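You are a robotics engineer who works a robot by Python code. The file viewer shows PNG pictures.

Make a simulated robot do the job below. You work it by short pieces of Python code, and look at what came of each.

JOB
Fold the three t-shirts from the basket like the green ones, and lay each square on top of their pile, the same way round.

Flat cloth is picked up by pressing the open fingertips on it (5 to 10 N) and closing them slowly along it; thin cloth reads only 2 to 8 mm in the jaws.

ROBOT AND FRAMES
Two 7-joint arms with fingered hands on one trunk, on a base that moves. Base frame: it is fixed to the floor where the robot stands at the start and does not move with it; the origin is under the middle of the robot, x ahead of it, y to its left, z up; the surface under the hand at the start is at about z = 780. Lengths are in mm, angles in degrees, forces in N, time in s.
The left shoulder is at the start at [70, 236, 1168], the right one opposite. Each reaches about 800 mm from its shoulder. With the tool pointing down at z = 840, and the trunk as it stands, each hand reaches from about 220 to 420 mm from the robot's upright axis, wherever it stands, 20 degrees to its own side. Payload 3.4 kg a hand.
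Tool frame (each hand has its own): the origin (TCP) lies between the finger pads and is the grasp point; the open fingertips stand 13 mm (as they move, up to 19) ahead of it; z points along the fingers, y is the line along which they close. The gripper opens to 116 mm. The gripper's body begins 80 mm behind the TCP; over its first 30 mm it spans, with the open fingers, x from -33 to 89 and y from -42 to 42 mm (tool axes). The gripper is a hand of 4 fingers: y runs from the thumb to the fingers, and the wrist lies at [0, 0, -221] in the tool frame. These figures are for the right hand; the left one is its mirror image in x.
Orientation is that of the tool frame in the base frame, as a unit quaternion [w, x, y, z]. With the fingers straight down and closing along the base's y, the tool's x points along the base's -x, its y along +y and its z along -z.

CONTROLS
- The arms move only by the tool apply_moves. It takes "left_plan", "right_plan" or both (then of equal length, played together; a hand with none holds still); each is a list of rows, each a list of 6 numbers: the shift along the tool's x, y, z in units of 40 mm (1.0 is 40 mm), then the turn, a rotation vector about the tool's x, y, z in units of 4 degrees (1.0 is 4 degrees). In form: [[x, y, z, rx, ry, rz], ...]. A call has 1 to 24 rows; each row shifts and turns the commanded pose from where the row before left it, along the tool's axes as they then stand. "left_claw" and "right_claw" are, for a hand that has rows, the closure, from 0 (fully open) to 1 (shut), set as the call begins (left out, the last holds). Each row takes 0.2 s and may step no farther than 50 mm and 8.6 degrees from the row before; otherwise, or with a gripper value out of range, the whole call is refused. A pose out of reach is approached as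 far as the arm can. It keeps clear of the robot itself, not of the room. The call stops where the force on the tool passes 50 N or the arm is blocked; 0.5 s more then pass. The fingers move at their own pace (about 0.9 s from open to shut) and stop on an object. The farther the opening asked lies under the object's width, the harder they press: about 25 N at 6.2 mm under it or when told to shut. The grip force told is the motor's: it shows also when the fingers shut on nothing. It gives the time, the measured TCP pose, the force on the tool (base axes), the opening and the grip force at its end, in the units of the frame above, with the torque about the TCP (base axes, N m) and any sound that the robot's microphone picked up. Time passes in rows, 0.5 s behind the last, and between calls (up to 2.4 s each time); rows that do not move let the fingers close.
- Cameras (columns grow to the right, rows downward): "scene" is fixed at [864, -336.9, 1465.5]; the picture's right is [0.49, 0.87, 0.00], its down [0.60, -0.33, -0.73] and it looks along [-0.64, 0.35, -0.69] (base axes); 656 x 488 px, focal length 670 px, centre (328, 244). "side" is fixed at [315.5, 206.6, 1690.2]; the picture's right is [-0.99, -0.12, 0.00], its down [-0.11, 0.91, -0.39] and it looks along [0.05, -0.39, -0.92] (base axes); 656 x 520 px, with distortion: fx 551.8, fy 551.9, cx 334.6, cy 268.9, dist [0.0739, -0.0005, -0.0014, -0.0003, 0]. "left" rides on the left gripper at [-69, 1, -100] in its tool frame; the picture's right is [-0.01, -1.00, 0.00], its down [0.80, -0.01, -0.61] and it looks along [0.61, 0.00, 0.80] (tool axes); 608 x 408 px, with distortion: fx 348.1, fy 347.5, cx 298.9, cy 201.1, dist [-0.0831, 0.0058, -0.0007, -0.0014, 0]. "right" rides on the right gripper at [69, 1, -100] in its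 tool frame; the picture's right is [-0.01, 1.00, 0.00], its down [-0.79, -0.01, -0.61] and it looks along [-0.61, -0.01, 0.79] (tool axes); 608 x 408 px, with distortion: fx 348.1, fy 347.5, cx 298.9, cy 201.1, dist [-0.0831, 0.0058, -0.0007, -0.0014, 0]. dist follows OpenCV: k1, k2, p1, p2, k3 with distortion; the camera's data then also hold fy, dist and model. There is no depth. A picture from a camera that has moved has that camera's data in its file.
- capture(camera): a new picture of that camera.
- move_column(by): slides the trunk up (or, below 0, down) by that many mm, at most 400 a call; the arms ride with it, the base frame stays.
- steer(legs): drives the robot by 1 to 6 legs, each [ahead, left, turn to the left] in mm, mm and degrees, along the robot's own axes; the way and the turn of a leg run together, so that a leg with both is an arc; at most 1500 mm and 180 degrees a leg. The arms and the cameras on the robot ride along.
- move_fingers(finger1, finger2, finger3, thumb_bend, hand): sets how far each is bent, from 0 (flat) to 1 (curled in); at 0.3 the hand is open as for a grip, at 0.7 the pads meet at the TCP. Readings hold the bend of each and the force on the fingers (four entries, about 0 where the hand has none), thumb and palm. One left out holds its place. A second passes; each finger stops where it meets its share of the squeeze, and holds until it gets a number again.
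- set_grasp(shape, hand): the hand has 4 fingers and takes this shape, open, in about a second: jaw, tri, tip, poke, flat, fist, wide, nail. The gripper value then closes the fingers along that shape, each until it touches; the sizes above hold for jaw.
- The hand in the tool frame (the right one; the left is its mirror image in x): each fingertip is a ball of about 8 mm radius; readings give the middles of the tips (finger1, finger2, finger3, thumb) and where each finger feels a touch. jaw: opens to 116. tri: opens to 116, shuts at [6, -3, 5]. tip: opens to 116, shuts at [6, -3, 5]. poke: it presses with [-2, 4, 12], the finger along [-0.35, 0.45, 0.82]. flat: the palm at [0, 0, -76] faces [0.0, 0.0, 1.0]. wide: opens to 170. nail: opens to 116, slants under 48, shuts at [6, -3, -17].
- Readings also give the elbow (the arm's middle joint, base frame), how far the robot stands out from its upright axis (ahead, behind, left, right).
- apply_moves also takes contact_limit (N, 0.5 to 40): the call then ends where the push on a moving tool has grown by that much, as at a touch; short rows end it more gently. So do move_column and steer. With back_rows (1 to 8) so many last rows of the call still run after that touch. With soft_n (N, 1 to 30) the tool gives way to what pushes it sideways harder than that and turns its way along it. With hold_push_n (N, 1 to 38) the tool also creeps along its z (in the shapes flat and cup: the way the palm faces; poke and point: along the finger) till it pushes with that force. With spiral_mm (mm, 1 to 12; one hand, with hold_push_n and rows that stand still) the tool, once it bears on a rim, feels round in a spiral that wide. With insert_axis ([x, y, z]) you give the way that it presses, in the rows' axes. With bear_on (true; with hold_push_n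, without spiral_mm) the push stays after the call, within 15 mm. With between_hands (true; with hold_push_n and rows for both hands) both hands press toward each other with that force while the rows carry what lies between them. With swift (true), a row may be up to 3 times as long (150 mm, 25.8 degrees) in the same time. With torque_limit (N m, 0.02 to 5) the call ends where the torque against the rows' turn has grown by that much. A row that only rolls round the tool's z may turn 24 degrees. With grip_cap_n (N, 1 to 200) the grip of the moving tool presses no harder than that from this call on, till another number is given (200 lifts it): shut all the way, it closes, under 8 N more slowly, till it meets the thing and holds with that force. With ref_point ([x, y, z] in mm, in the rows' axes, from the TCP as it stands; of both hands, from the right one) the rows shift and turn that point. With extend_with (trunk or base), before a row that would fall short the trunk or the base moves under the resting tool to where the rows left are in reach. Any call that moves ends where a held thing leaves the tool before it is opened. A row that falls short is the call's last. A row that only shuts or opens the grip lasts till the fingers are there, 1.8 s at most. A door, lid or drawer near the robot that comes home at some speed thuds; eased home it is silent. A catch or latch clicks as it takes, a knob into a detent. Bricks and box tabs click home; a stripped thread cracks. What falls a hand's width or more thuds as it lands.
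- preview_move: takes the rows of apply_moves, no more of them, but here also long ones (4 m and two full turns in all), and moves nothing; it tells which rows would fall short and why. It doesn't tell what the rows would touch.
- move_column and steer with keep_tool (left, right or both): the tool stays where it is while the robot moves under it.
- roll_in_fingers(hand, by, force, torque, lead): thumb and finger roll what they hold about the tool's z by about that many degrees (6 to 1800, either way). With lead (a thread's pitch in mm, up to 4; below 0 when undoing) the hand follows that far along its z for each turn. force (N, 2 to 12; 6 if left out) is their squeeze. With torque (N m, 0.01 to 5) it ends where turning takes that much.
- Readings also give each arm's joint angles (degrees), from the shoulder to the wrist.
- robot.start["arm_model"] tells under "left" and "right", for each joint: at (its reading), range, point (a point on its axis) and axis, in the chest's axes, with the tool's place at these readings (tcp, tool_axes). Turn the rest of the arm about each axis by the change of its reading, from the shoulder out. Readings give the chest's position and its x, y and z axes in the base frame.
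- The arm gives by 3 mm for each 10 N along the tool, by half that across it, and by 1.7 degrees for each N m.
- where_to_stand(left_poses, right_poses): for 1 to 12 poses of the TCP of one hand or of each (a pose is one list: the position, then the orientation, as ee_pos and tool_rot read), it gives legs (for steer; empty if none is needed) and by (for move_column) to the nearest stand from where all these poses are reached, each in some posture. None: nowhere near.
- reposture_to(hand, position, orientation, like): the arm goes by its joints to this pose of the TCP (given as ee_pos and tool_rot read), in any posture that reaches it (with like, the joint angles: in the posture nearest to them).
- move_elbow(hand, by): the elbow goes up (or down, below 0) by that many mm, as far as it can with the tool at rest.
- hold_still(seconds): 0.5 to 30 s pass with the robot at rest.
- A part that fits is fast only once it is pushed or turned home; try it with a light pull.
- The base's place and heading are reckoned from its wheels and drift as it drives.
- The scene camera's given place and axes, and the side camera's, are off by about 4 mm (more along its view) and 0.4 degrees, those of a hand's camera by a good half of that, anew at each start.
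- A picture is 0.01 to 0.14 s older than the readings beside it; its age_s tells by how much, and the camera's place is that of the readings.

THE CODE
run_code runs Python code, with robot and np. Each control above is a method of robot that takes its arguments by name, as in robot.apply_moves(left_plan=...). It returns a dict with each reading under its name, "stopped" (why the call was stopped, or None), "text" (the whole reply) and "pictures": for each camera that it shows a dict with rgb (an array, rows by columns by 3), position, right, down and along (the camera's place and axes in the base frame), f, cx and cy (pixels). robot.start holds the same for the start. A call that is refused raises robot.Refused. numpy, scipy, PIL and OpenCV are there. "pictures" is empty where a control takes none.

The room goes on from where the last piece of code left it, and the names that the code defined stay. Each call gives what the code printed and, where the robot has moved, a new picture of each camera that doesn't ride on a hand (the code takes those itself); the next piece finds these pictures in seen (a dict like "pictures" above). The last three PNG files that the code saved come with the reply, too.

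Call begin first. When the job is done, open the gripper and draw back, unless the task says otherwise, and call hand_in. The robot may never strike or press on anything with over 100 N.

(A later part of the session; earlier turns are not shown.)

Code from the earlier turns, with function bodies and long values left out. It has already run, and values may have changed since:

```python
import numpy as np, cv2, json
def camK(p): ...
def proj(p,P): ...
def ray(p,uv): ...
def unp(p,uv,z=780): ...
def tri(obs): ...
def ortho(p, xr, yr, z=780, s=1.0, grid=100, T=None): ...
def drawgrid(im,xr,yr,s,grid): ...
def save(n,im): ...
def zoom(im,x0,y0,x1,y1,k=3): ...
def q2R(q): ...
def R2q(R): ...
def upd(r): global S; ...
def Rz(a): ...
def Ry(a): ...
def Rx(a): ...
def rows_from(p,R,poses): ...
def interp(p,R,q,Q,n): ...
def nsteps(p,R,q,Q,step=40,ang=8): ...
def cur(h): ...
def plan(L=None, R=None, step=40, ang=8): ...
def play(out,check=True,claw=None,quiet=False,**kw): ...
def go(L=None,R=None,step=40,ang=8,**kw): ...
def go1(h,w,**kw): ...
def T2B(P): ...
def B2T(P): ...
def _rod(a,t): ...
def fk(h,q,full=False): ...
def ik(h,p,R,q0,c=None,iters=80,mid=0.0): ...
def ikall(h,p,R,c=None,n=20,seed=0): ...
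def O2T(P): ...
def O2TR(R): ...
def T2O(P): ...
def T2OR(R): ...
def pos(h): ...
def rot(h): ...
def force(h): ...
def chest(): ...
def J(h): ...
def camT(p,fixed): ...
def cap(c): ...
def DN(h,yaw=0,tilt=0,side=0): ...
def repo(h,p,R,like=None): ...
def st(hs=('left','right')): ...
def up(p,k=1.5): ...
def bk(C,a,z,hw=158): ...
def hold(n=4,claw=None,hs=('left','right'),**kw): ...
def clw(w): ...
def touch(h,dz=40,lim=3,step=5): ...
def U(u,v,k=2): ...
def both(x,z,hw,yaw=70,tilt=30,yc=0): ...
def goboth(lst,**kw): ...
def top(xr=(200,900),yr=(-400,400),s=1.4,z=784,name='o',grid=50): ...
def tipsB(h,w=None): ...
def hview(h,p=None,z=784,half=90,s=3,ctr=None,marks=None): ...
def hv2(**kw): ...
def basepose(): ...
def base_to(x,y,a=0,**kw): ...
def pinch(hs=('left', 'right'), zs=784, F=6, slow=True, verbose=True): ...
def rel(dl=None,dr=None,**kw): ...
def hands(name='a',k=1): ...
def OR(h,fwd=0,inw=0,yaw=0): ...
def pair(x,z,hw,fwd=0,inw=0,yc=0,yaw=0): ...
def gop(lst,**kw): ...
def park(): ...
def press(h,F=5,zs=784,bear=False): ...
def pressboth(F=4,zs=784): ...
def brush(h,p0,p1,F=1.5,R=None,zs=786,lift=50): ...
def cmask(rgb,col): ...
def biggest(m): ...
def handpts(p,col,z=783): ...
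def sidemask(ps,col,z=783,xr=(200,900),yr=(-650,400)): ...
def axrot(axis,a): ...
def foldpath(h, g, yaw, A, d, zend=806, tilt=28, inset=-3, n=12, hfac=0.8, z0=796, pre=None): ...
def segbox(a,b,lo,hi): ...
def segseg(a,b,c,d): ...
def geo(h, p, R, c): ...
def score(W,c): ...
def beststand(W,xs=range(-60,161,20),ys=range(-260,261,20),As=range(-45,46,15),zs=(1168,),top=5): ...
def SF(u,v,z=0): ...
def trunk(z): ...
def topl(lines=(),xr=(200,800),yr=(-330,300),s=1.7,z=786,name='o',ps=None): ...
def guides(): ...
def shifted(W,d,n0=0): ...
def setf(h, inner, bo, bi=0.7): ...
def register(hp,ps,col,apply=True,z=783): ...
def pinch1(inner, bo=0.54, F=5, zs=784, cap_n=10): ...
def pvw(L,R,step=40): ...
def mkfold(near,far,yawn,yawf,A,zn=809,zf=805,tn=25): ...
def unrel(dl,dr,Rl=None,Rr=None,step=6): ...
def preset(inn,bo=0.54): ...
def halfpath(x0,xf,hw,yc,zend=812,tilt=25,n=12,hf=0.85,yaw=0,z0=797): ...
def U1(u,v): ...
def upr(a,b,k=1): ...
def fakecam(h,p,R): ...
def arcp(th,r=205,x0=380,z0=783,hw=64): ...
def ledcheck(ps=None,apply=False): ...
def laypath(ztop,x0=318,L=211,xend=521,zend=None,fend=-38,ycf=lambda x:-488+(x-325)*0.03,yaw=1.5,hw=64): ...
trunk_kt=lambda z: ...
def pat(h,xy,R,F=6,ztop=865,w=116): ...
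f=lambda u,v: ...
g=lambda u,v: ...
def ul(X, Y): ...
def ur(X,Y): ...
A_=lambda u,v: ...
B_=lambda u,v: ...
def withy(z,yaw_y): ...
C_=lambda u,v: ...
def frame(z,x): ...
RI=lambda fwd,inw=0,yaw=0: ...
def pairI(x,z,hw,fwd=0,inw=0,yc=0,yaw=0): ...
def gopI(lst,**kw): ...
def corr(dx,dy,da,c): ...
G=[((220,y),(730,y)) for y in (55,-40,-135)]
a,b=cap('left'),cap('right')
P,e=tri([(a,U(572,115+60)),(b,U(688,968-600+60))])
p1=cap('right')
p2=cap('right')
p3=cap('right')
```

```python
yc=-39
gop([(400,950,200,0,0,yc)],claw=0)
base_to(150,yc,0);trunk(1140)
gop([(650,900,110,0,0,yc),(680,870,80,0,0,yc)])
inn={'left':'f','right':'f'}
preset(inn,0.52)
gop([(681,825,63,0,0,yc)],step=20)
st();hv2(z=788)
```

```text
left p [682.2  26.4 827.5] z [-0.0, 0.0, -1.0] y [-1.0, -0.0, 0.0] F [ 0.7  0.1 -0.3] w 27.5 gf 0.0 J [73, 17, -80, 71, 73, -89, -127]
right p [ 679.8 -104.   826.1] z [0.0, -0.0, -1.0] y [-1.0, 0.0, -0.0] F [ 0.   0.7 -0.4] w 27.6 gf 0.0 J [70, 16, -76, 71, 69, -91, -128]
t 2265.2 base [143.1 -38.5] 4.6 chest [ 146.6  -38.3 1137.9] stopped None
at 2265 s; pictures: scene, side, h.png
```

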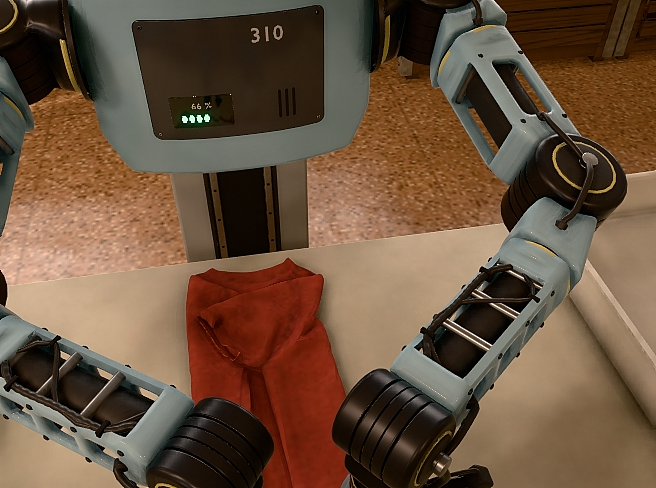

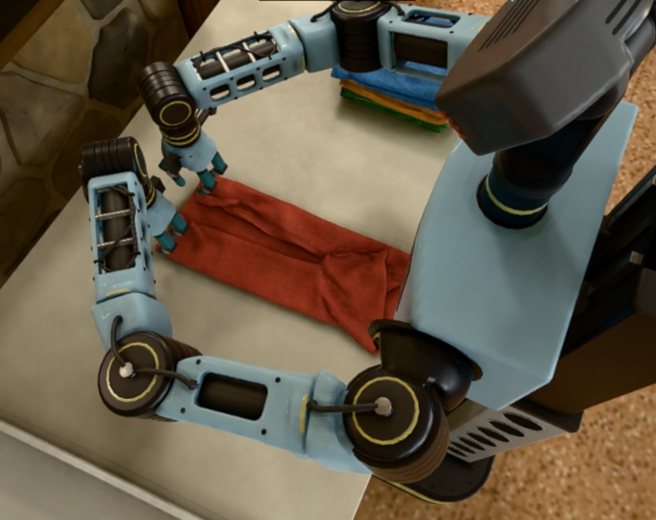

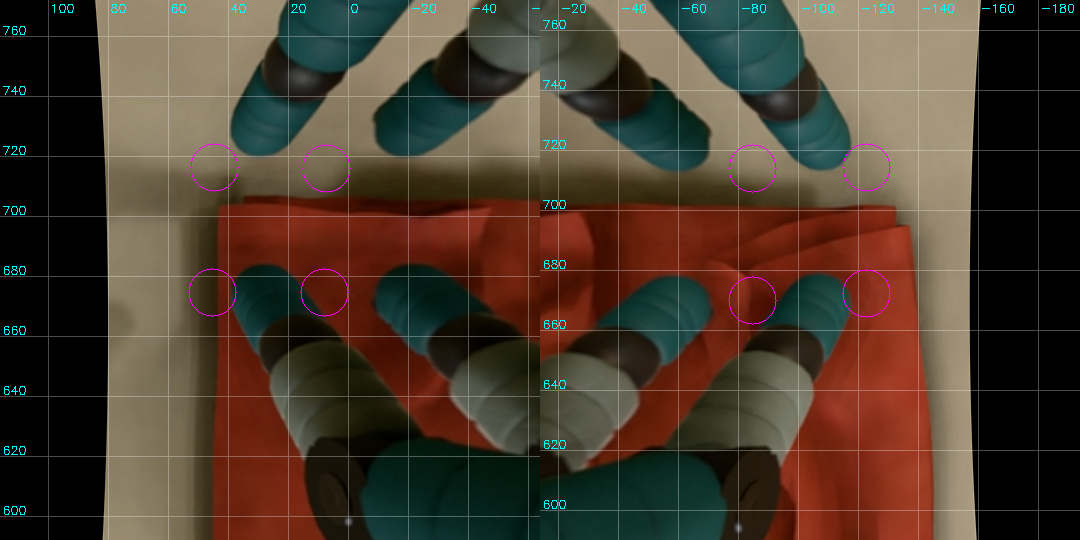

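```python
corr(0,0,1.2,(280,-40))
yc=-38
gop([(679,822,62,0,0,yc)],step=10)
hv2(z=788)
pinch1(inn,F=7,zs=787)
HP=halfpath(679,470,62,yc)
gop(HP[:2],step=12)
st();hands('a')
```

```text
pressed {'left': (796.6, 5.6), 'right': (796.9, 8.1)} {'left': (0.1, [678.5, 22.2, 797.5]), 'right': (0.0, [680.6, -101.3, 798.6])}
left p [642.   26.9 884. ] z [0.08, -0.01, -1.0] y [-1.0, 0.0, -0.08] F [-0.6 -0.5  0.6] w 0.1 gf 9.9 J [75, 24, -77, 91, 72, -94, -117]
right p [642.3 -99.1 884.6] z [0.08, -0.01, -1.0] y [-1.0, -0.0, -0.08] F [0.5 0.9 0.8] w 0.0 gf 9.9 J [72, 24, -73, 92, 69, -98, -116]
t 2276.2 base [143.  -41.3] 4.6 chest [ 146.7  -41.1 1138.2] stopped None
at 2276 s; pictures: scene, side, h.png, a.png
```

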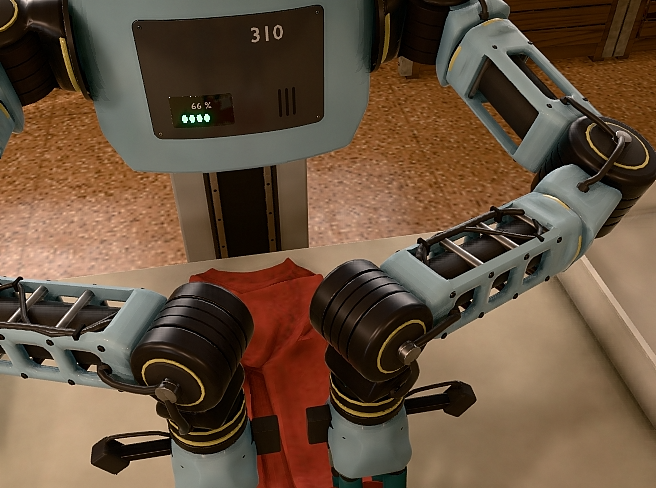

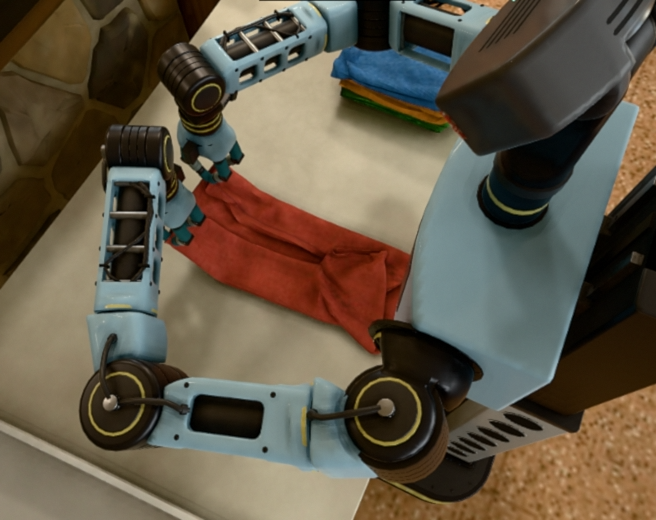

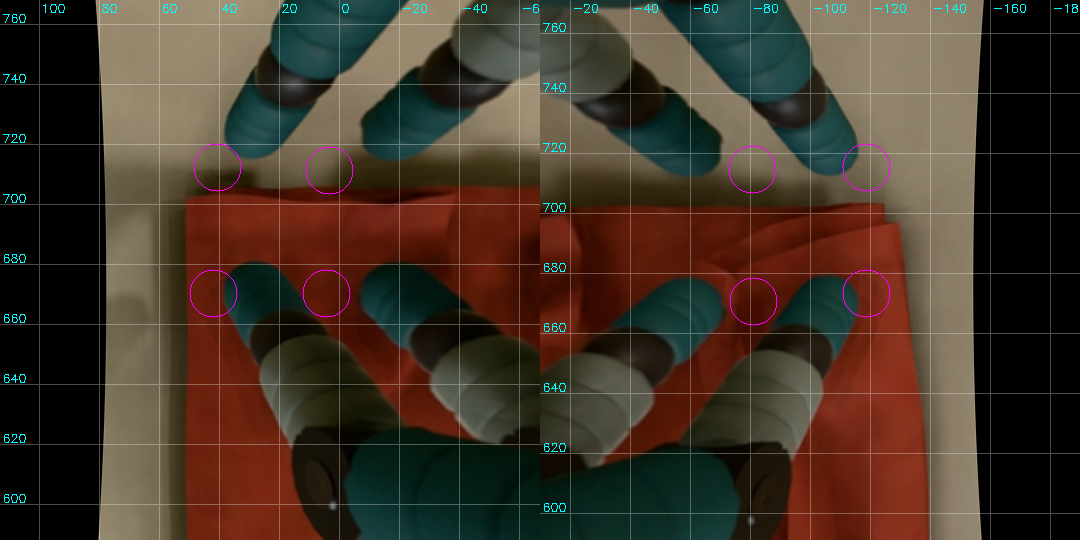

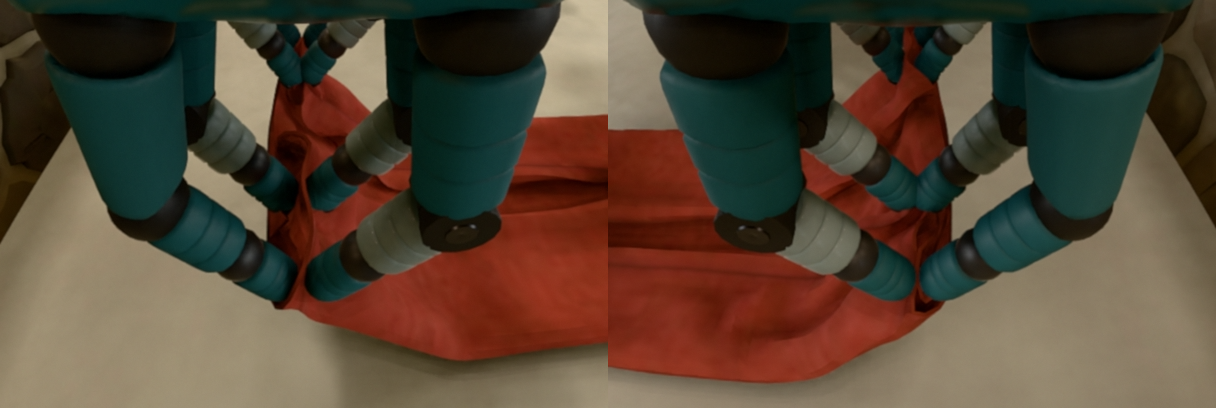

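```python
gop(HP[2:4],step=15)
base_to(20,yc,0,keep_tool='both')
gop(HP[4:7],step=15)
base_to(-110,yc,0,keep_tool='both')
gop(HP[7:11],step=15)
st();ledcheck();topl(G,xr=(150,600),yr=(-250,170),s=2.2,z=800);hands('a')
```

```text
left p [272.9  24.7 856. ] z [0.42, -0.0, -0.91] y [-0.91, 0.0, -0.42] F [-0.4  0.2  0.5] w 0.1 gf 10.3 J [72, 35, -92, 131, 46, -93, -84]
right p [272.9 -99.8 859.8] z [0.42, -0.0, -0.91] y [-0.91, 0.0, -0.42] F [0.2 0.9 0.6] w 0.0 gf 10.3 J [73, 34, -92, 131, 47, -94, -84]
t 2294.7 base [-117.4  -36.5] 3.6 chest [-111.   -37.1 1139.3] stopped None
LED offset [ 3.1  4.7 -0. ] 44
at 2296 s; pictures: scene, side, o.png, a.png
```

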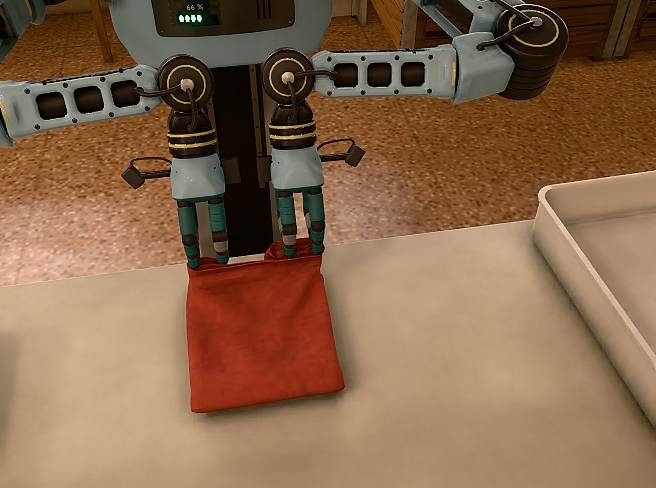

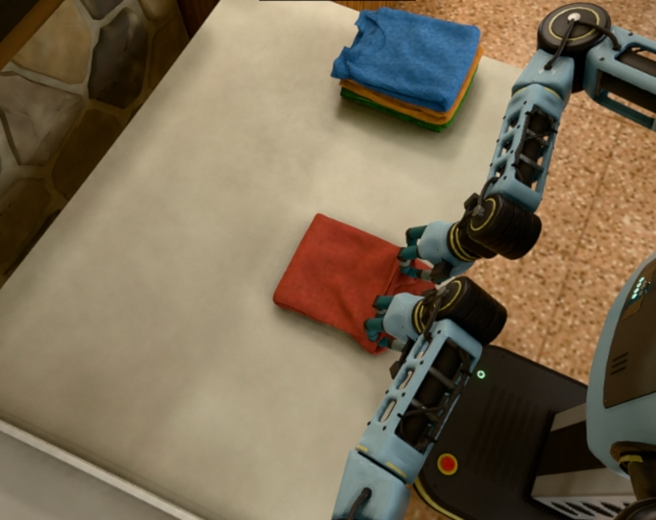

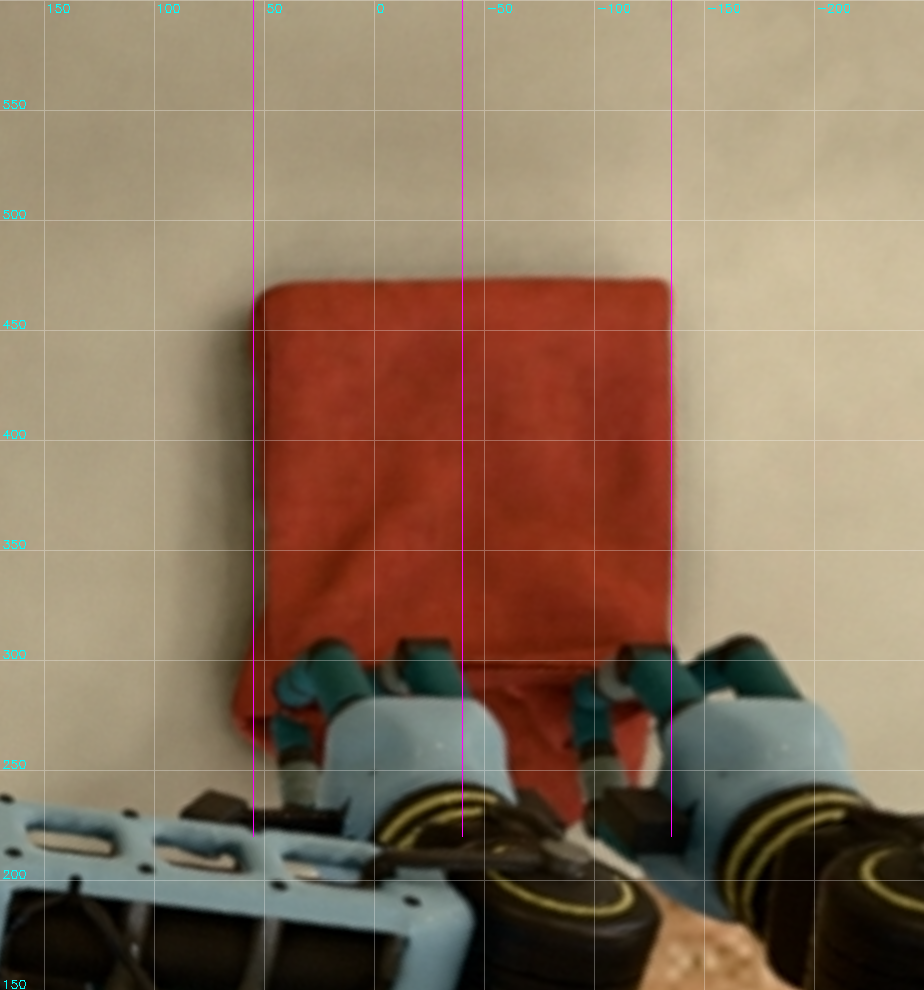

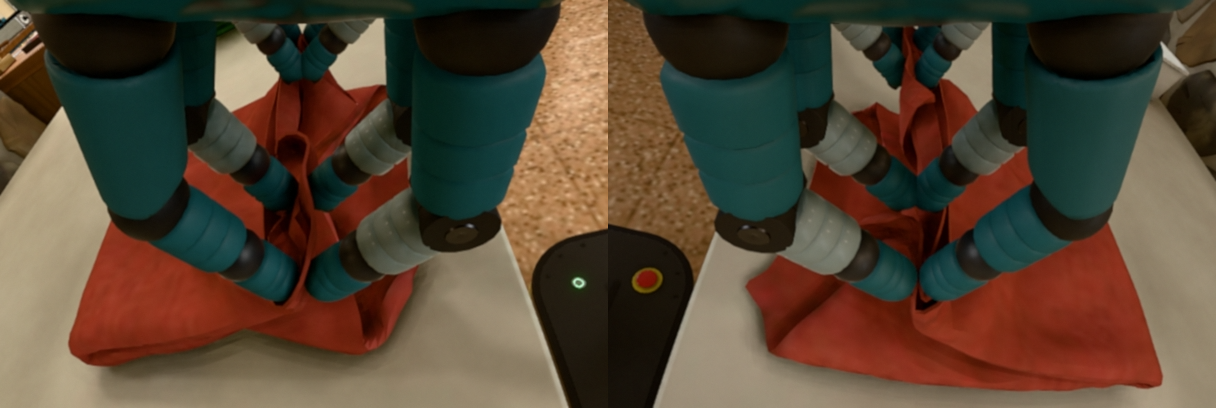

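```python
gop([(258,832,62,28,0,-41),(252,816,62,30,0,-41)],step=8)
for h in inn: setf(h,'t',0.6)
unrel([-24,0,4],[-24,0,4],step=5)
for i in range(2): rel([-5,0,25],[-5,0,25],step=10,quiet=True)
gop([(270,950,180,10,0,yc)],claw=0);park()
ledcheck(apply=True)
ps=topl(G,xr=(150,600),yr=(-250,170),s=2.2,z=800)
```

```text
stopped in row 5 (right hand): the held thing left the tool; the commanded pose is now the measured one
LED offset [ 3.5  4.7 -0. ] 40
at 2311 s; pictures: scene, side, o.png
```

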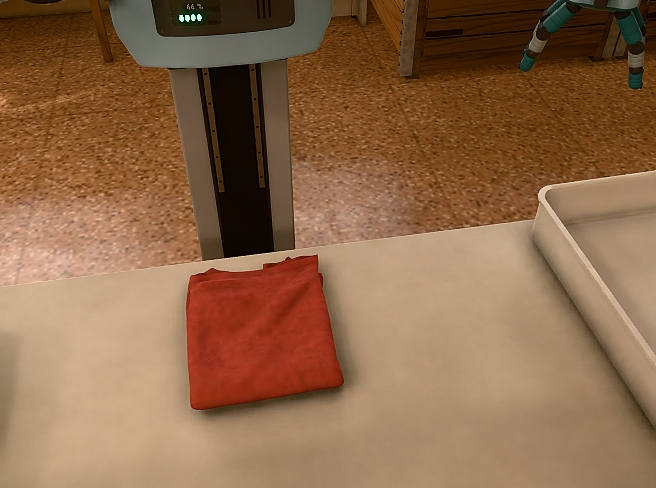

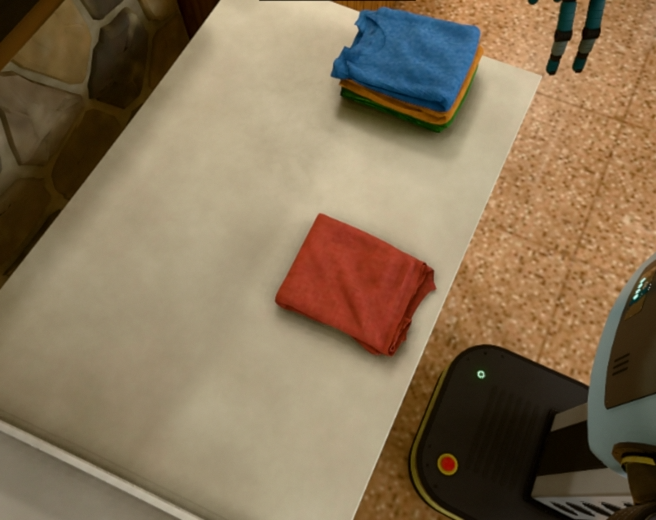

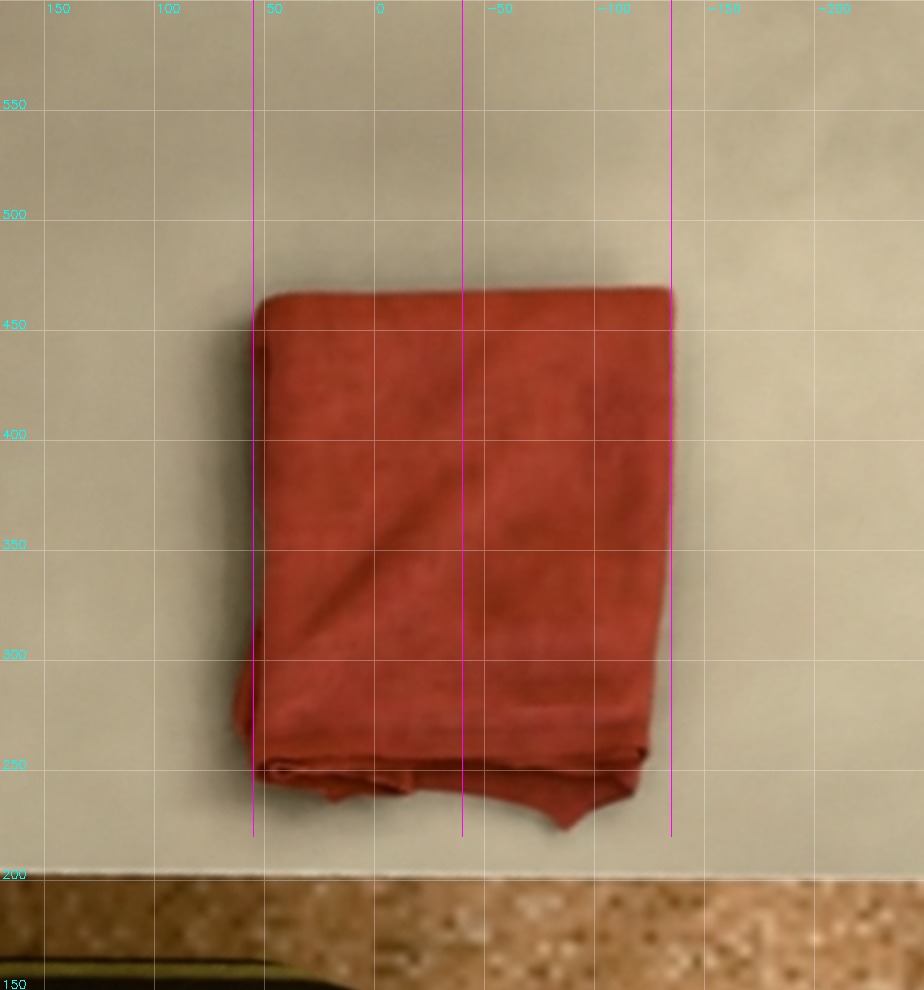

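```python
yc=-38
gop([(300,950,150,10,0,yc),(340,860,63,10,0,yc)],claw=clw(50))
pressboth(2.5,zs=800)
print(pos('left'),pos('right'))
rel([-94,0,0],[-94,0,0],step=7,hold_push_n=2.5)
for i in range(2): rel([0,0,25],[0,0,25],step=10,quiet=True)
gop([(250,950,180,10,0,yc)],claw=0)
base_to(-400,yc,0);trunk(1130)
ledcheck(apply=True)
ps=topl(G,xr=(50,500),yr=(-250,170),s=2.2,z=795)
yc=-35
gop([(90,900,170,25,0,yc),(110,850,110,55,3,yc),(110,790,70,75,3,yc),(115,778,65,90,2,yc)],claw=0,step=25,contact_limit=10)
st();a,b=cap('left'),cap('right');save('a',upr(a,b,1.5))
```

```text
[345.   24.7 811.3] [ 343.  -102.7  812.9]
LED offset [-0.7  4.  -0. ] 52
left p [114.8  30.3 777.1] z [1.0, -0.03, -0.0] y [-0.0, 0.0, -1.0] F [ 0.   0.6 -1.2] w 115.8 gf 0.1 J [42, 26, -103, 91, -53, -82, -63]
right p [116.5 -97.  780. ] z [1.0, 0.03, -0.0] y [-0.0, 0.01, -1.0] F [ 0.3 -0.  -0.2] w 115.6 gf 0.1 J [43, 25, -104, 92, -52, -83, -63]
t 2343.6 base [-400.5  -35.3] 3.4 chest [-393.2  -35.7 1129.9] stopped None
at 2344 s; pictures: scene, side, o.png, a.png
```

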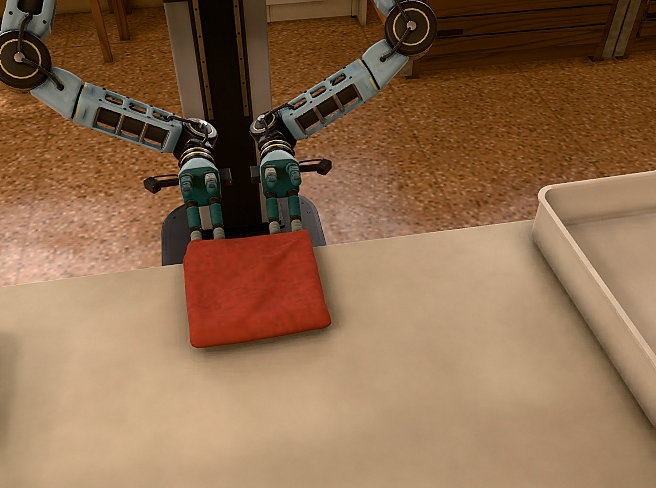

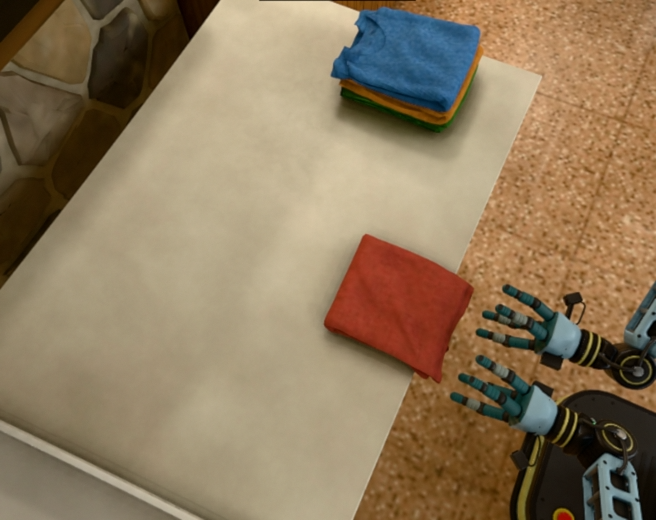

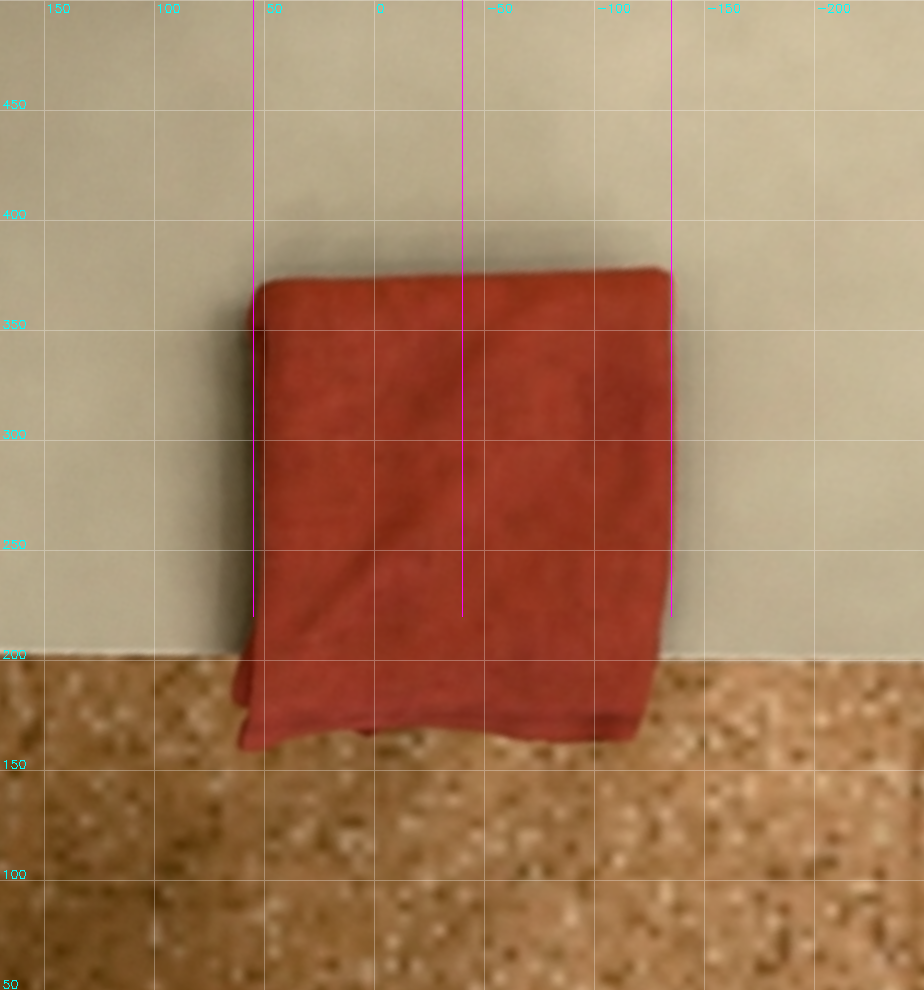

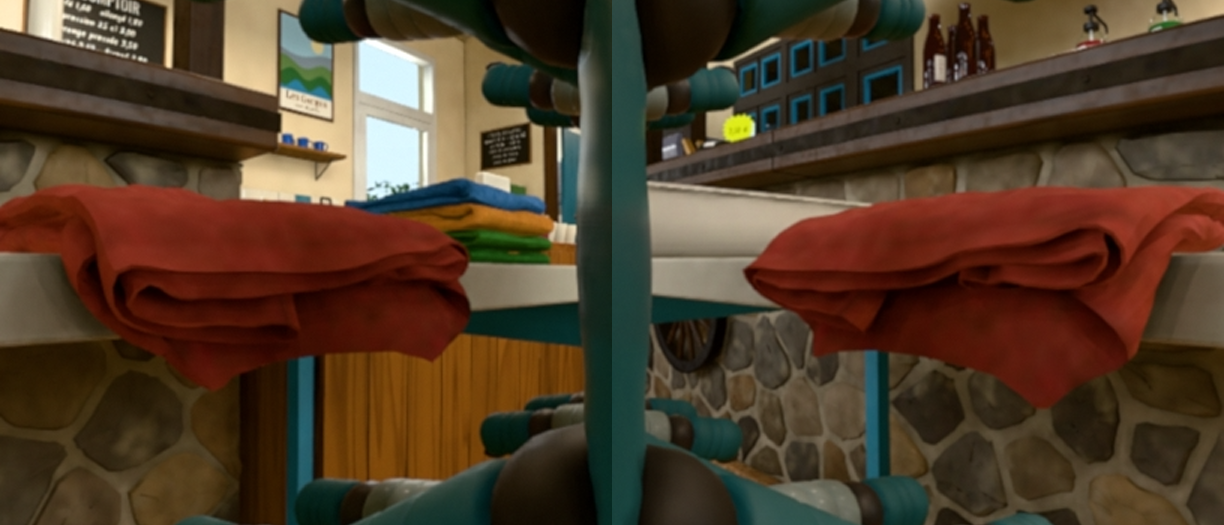

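```python
t1=tri([(a,ul(215,389)),(b,ur(818,355))]);t2=tri([(a,ul(434,360)),(b,ur(1042,408))]);print(t1,t2)
zlow=min(772,min(t1[0][2],t2[0][2])+44)
yc=-33
gop([(130,zlow,63,90,1,yc),(179,zlow,62,90,1,yc,0.5),(179,782,62,90,1,yc,0.5)],step=10,contact_limit=4)
a0,b0=cap('left'),cap('right')
hold(8,1.0,grip_cap_n=12);hold(3)
st();a,b=cap('left'),cap('right');save('a',np.vstack([upr(a0,b0,1.3),upr(a,b,1.3)]))
```

```text
(array([123. ,  51.4, 764.5]), [1.3, 1.3]) (array([150.6, -36.1, 758.2]), [8.7, 8.7])
left p [178.2  29.7 782.5] z [1.0, -0.01, 0.01] y [0.01, -0.0, -1.0] F [ 0.1 -0.2  2.4] w 0.0 gf 12.6 J [46, 21, -100, 80, -49, -76, -60]
right p [177.2 -95.  783. ] z [1.0, 0.02, -0.0] y [-0.0, -0.01, -1.0] F [-1.3  0.4  3.4] w 0.0 gf 11.9 J [46, 21, -100, 81, -49, -75, -61]
t 2353.3 base [-400.5  -35.3] 3.4 chest [-393.7  -34.2 1130. ] stopped None
at 2353 s; pictures: scene, side, a.png
```

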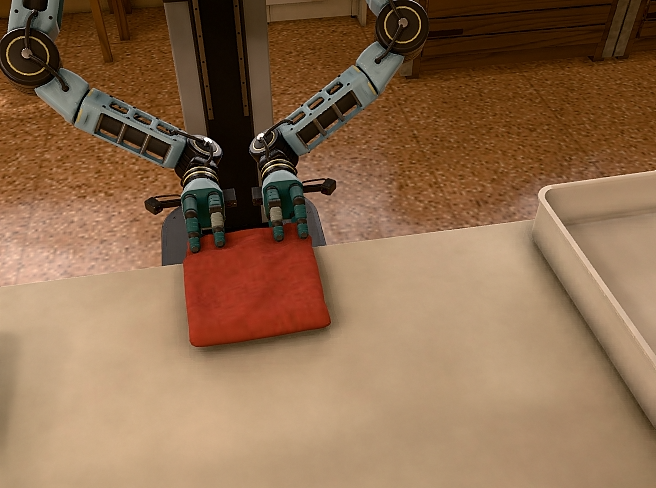

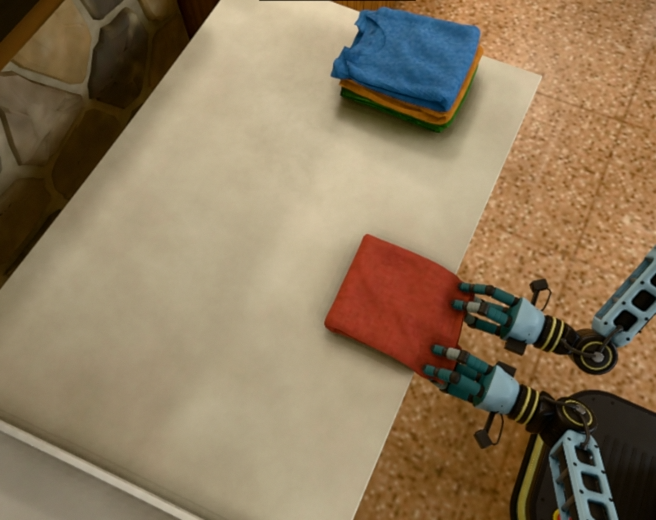

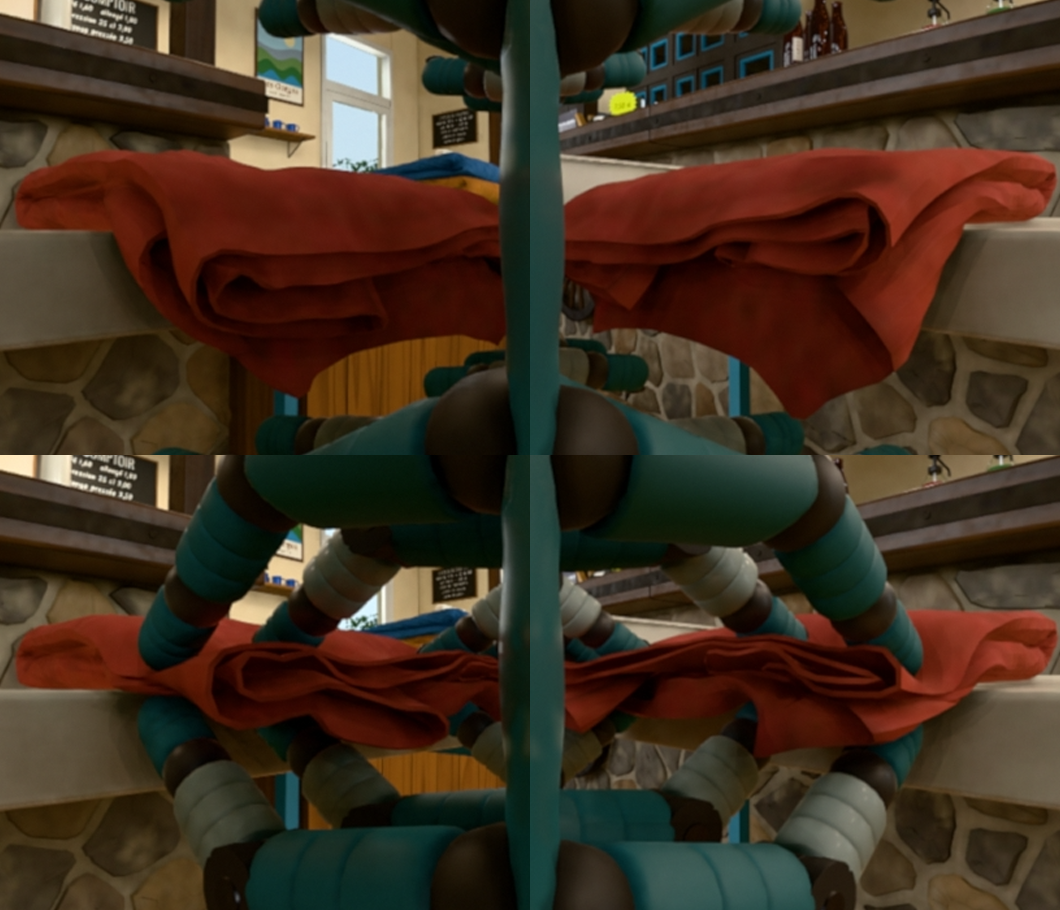

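```python
gop([arcp(t,r=199,x0=378,hw=62) for t in (8,16,25,35,45)],step=15,contact_limit=12)
base_to(-200,yc,0,keep_tool='both')
gop([arcp(t,r=199,x0=378,hw=62) for t in (60,75,88)]+[(372,1030,62,2,0,yc),(355,1085,62,0,0,yc)],step=15,contact_limit=12)
trunk(1168)
gop([(330,1122,62,6,0,yc)],step=15,contact_limit=12)
base_to(-150,-288,0)
ledcheck(apply=True)
gop([(315,1120,62,5,0,-488,1.0)],step=20,contact_limit=12)
hold(3)
st();a,b=hands('a',1)
ps=cap('side')
save('h',np.hstack([ortho(q,(250,650),(-640,-340),z=868,s=1.4,grid=50) for q in (a,b,ps)]))
```

```text
LED offset [-1.8 -3.7 -0. ] 38
left p [ 313.9 -426.3 1120.4] z [0.09, 0.01, -1.0] y [-1.0, -0.02, -0.09] F [-0.4  0.1 -0.5] w 0.0 gf 11.7 J [109, -15, -80, 50, 96, -103, -112]
right p [ 313.6 -546.7 1121.1] z [0.09, 0.0, -1.0] y [-1.0, -0.01, -0.09] F [-0.3  0.5 -0.4] w 0.0 gf 11.7 J [104, 54, -77, 100, 99, -109, -133]
t 2390.7 base [-161.1 -297.9] 3.2 chest [-153.6 -300.3 1171.3] stopped None
at 2391 s; pictures: scene, side, a.png, h.png
```

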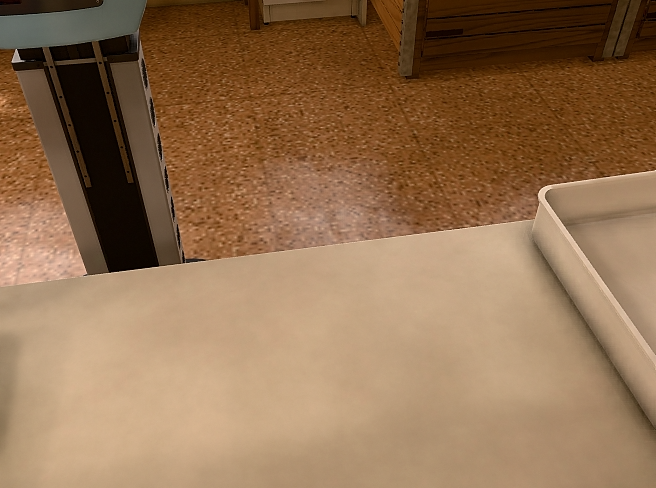

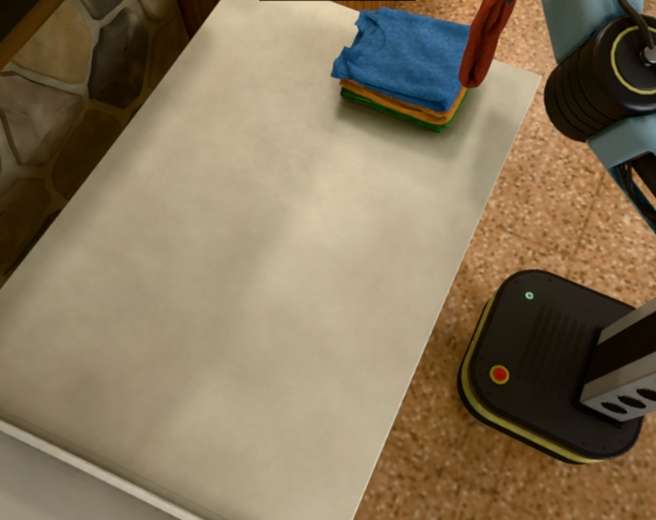

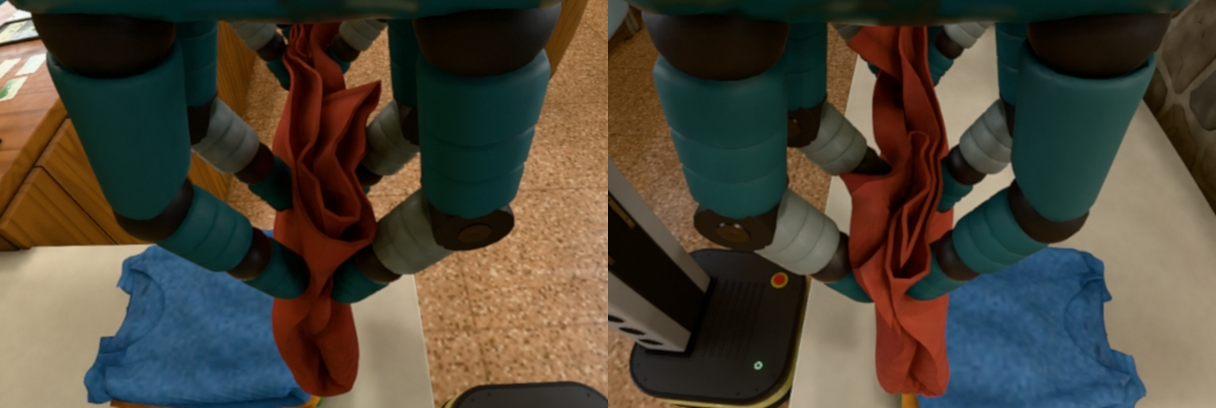

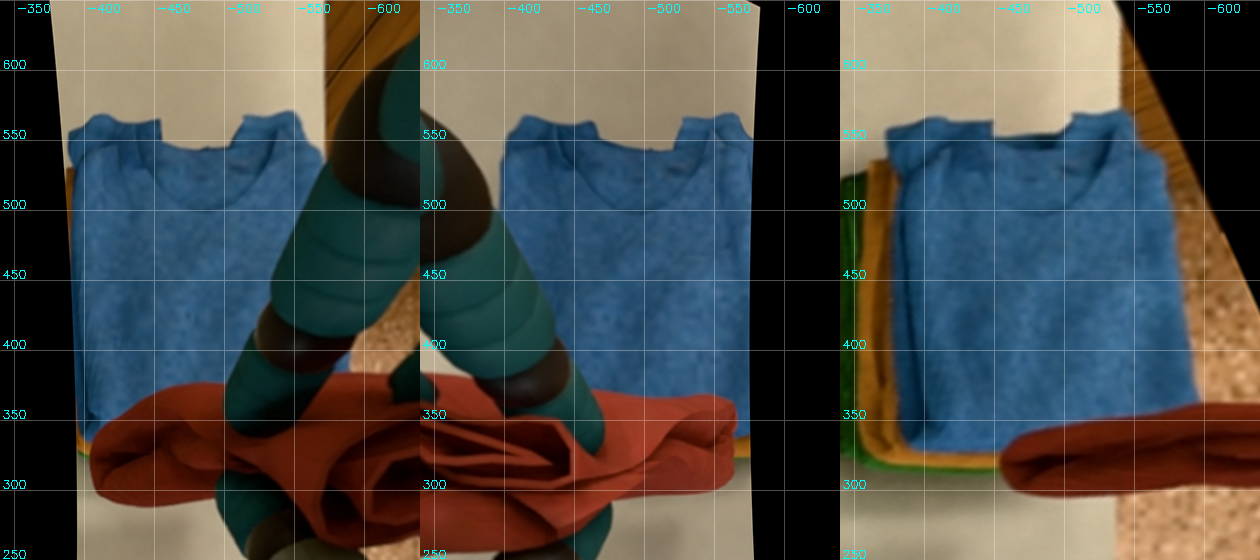

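```python
LP=laypath(869,x0=333,L=200,xend=510,zend=895,ycf=lambda x:-488+(x-325)*0.02,yaw=1.0,hw=62)
base_to(-30,-290,0,keep_tool='both')
gop([(333,1095,62,2,0,-488,1.0)]+LP[:5],step=10,contact_limit=10)
hands('c',1)
base_to(160,-288,0,keep_tool='both');trunk_kt(1155)
gop(LP[5:10],step=10,contact_limit=10)
st();a,b=hands('a',1)
save('h',np.hstack([ortho(q,(250,650),(-640,-340),z=880,s=1.6,grid=50) for q in (a,b)]))
```

```text
left p [ 481.7 -423.   942.3] z [-0.6, -0.01, -0.8] y [-0.8, -0.01, 0.6] F [-0.   0.4  0. ] w 0.0 gf 12.1 J [81, -12, -85, 62, 115, -100, -103]
right p [ 480.4 -546.4  943.9] z [-0.59, -0.01, -0.81] y [-0.81, -0.02, 0.59] F [-0.1  0.6 -0.1] w 0.0 gf 11.8 J [86, 61, -91, 110, 114, -110, -128]
t 2411.9 base [ 166.  -290.9] 3.2 chest [ 167.  -290.6 1157. ] stopped None
at 2412 s; pictures: scene, side, c.png, a.png, h.png
```

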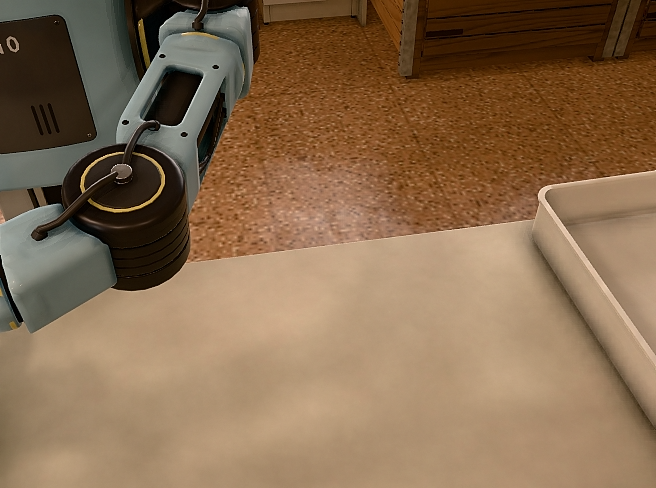

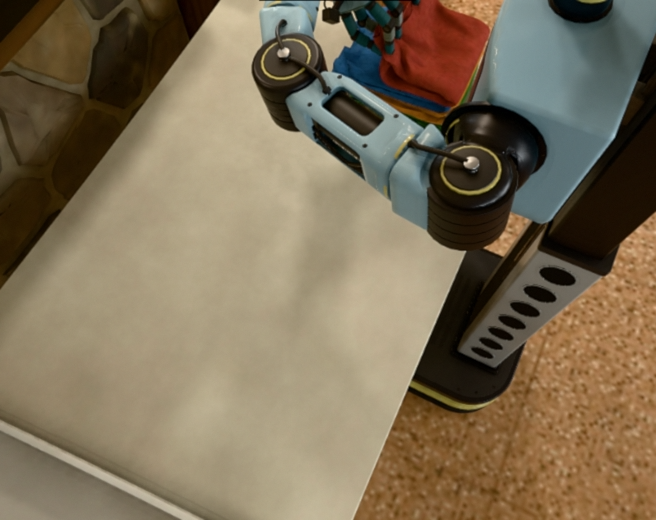

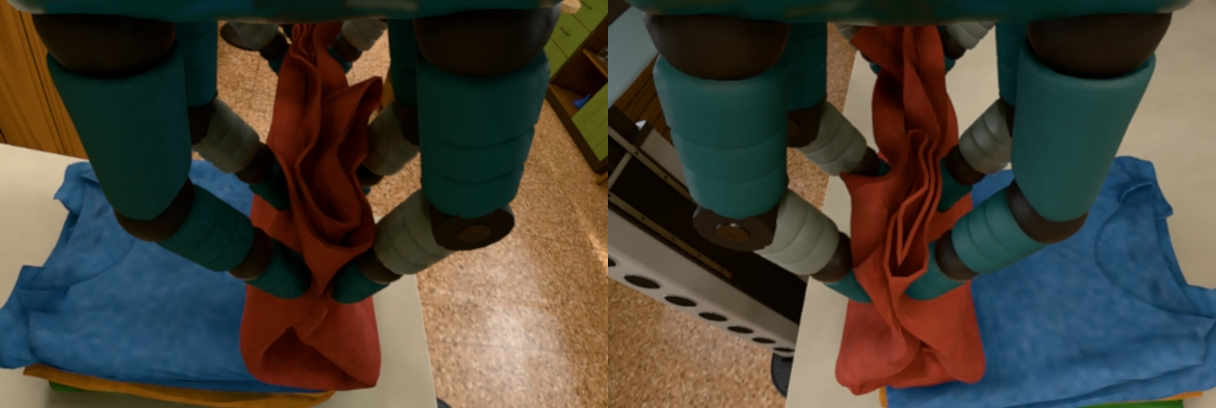

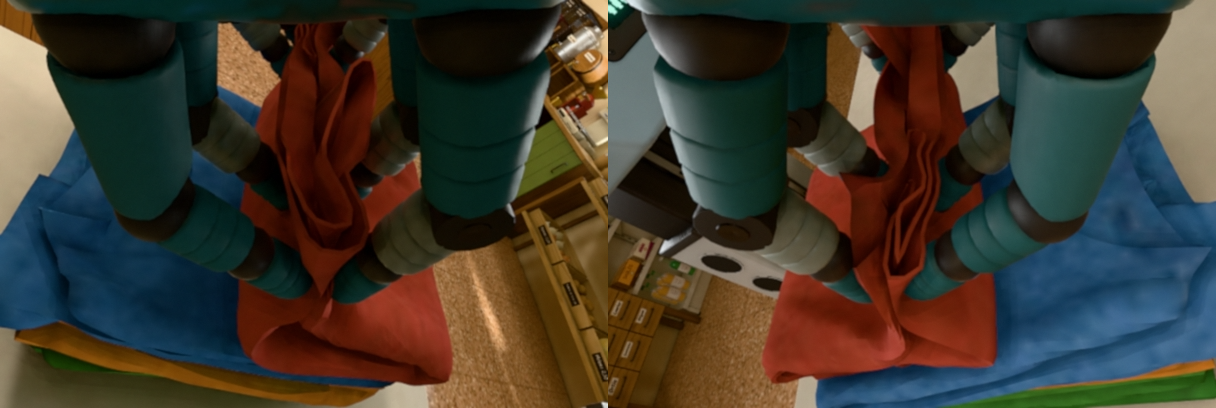

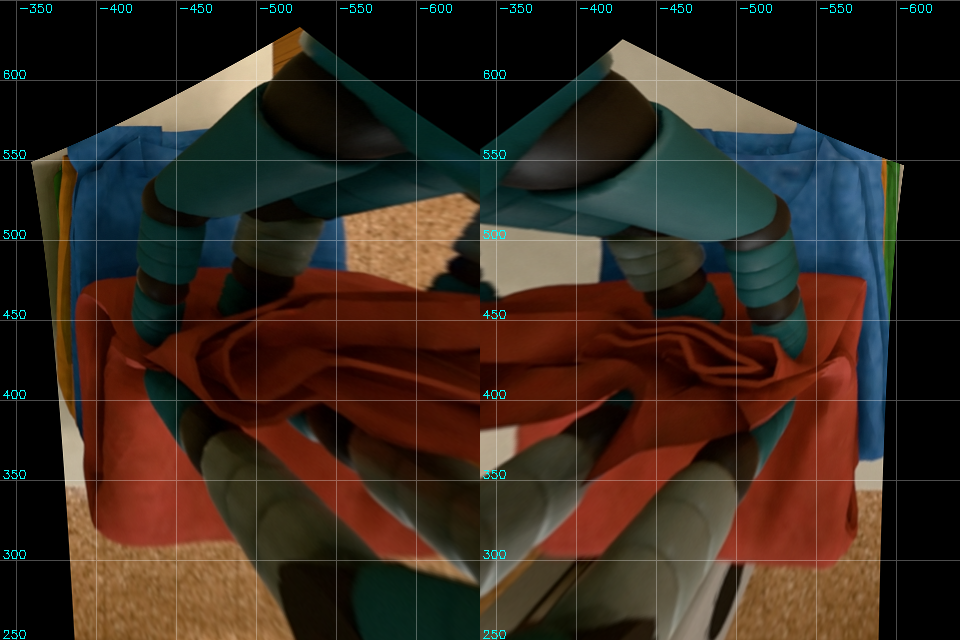

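```python
gop([(x,z,hw,f,i,y-3,yw) for (x,z,hw,f,i,y,yw) in LP[10:]],step=8,contact_limit=8)
st();a,b=hands('a',1)
ps=cap('side');save('b',zoom(ps['rgb'],310,0,560,170,4))
```

```text
left p [ 507.2 -424.3  893.6] z [-0.61, -0.01, -0.79] y [-0.79, -0.01, 0.61] F [ 0.5 -0.3 -0.1] w 0.0 gf 11.8 J [77, -17, -88, 46, 111, -101, -113]
right p [ 513.7 -549.5  894. ] z [-0.62, -0.02, -0.79] y [-0.79, -0.01, 0.62] F [ 0.5 -0.3  0.4] w 0.0 gf 11.9 J [81, 54, -93, 98, 109, -108, -135]
t 2414.9 base [ 166.  -290.9] 3.2 chest [ 167.1 -290.5 1157. ] stopped None
at 2415 s; pictures: scene, side, a.png, b.png
```

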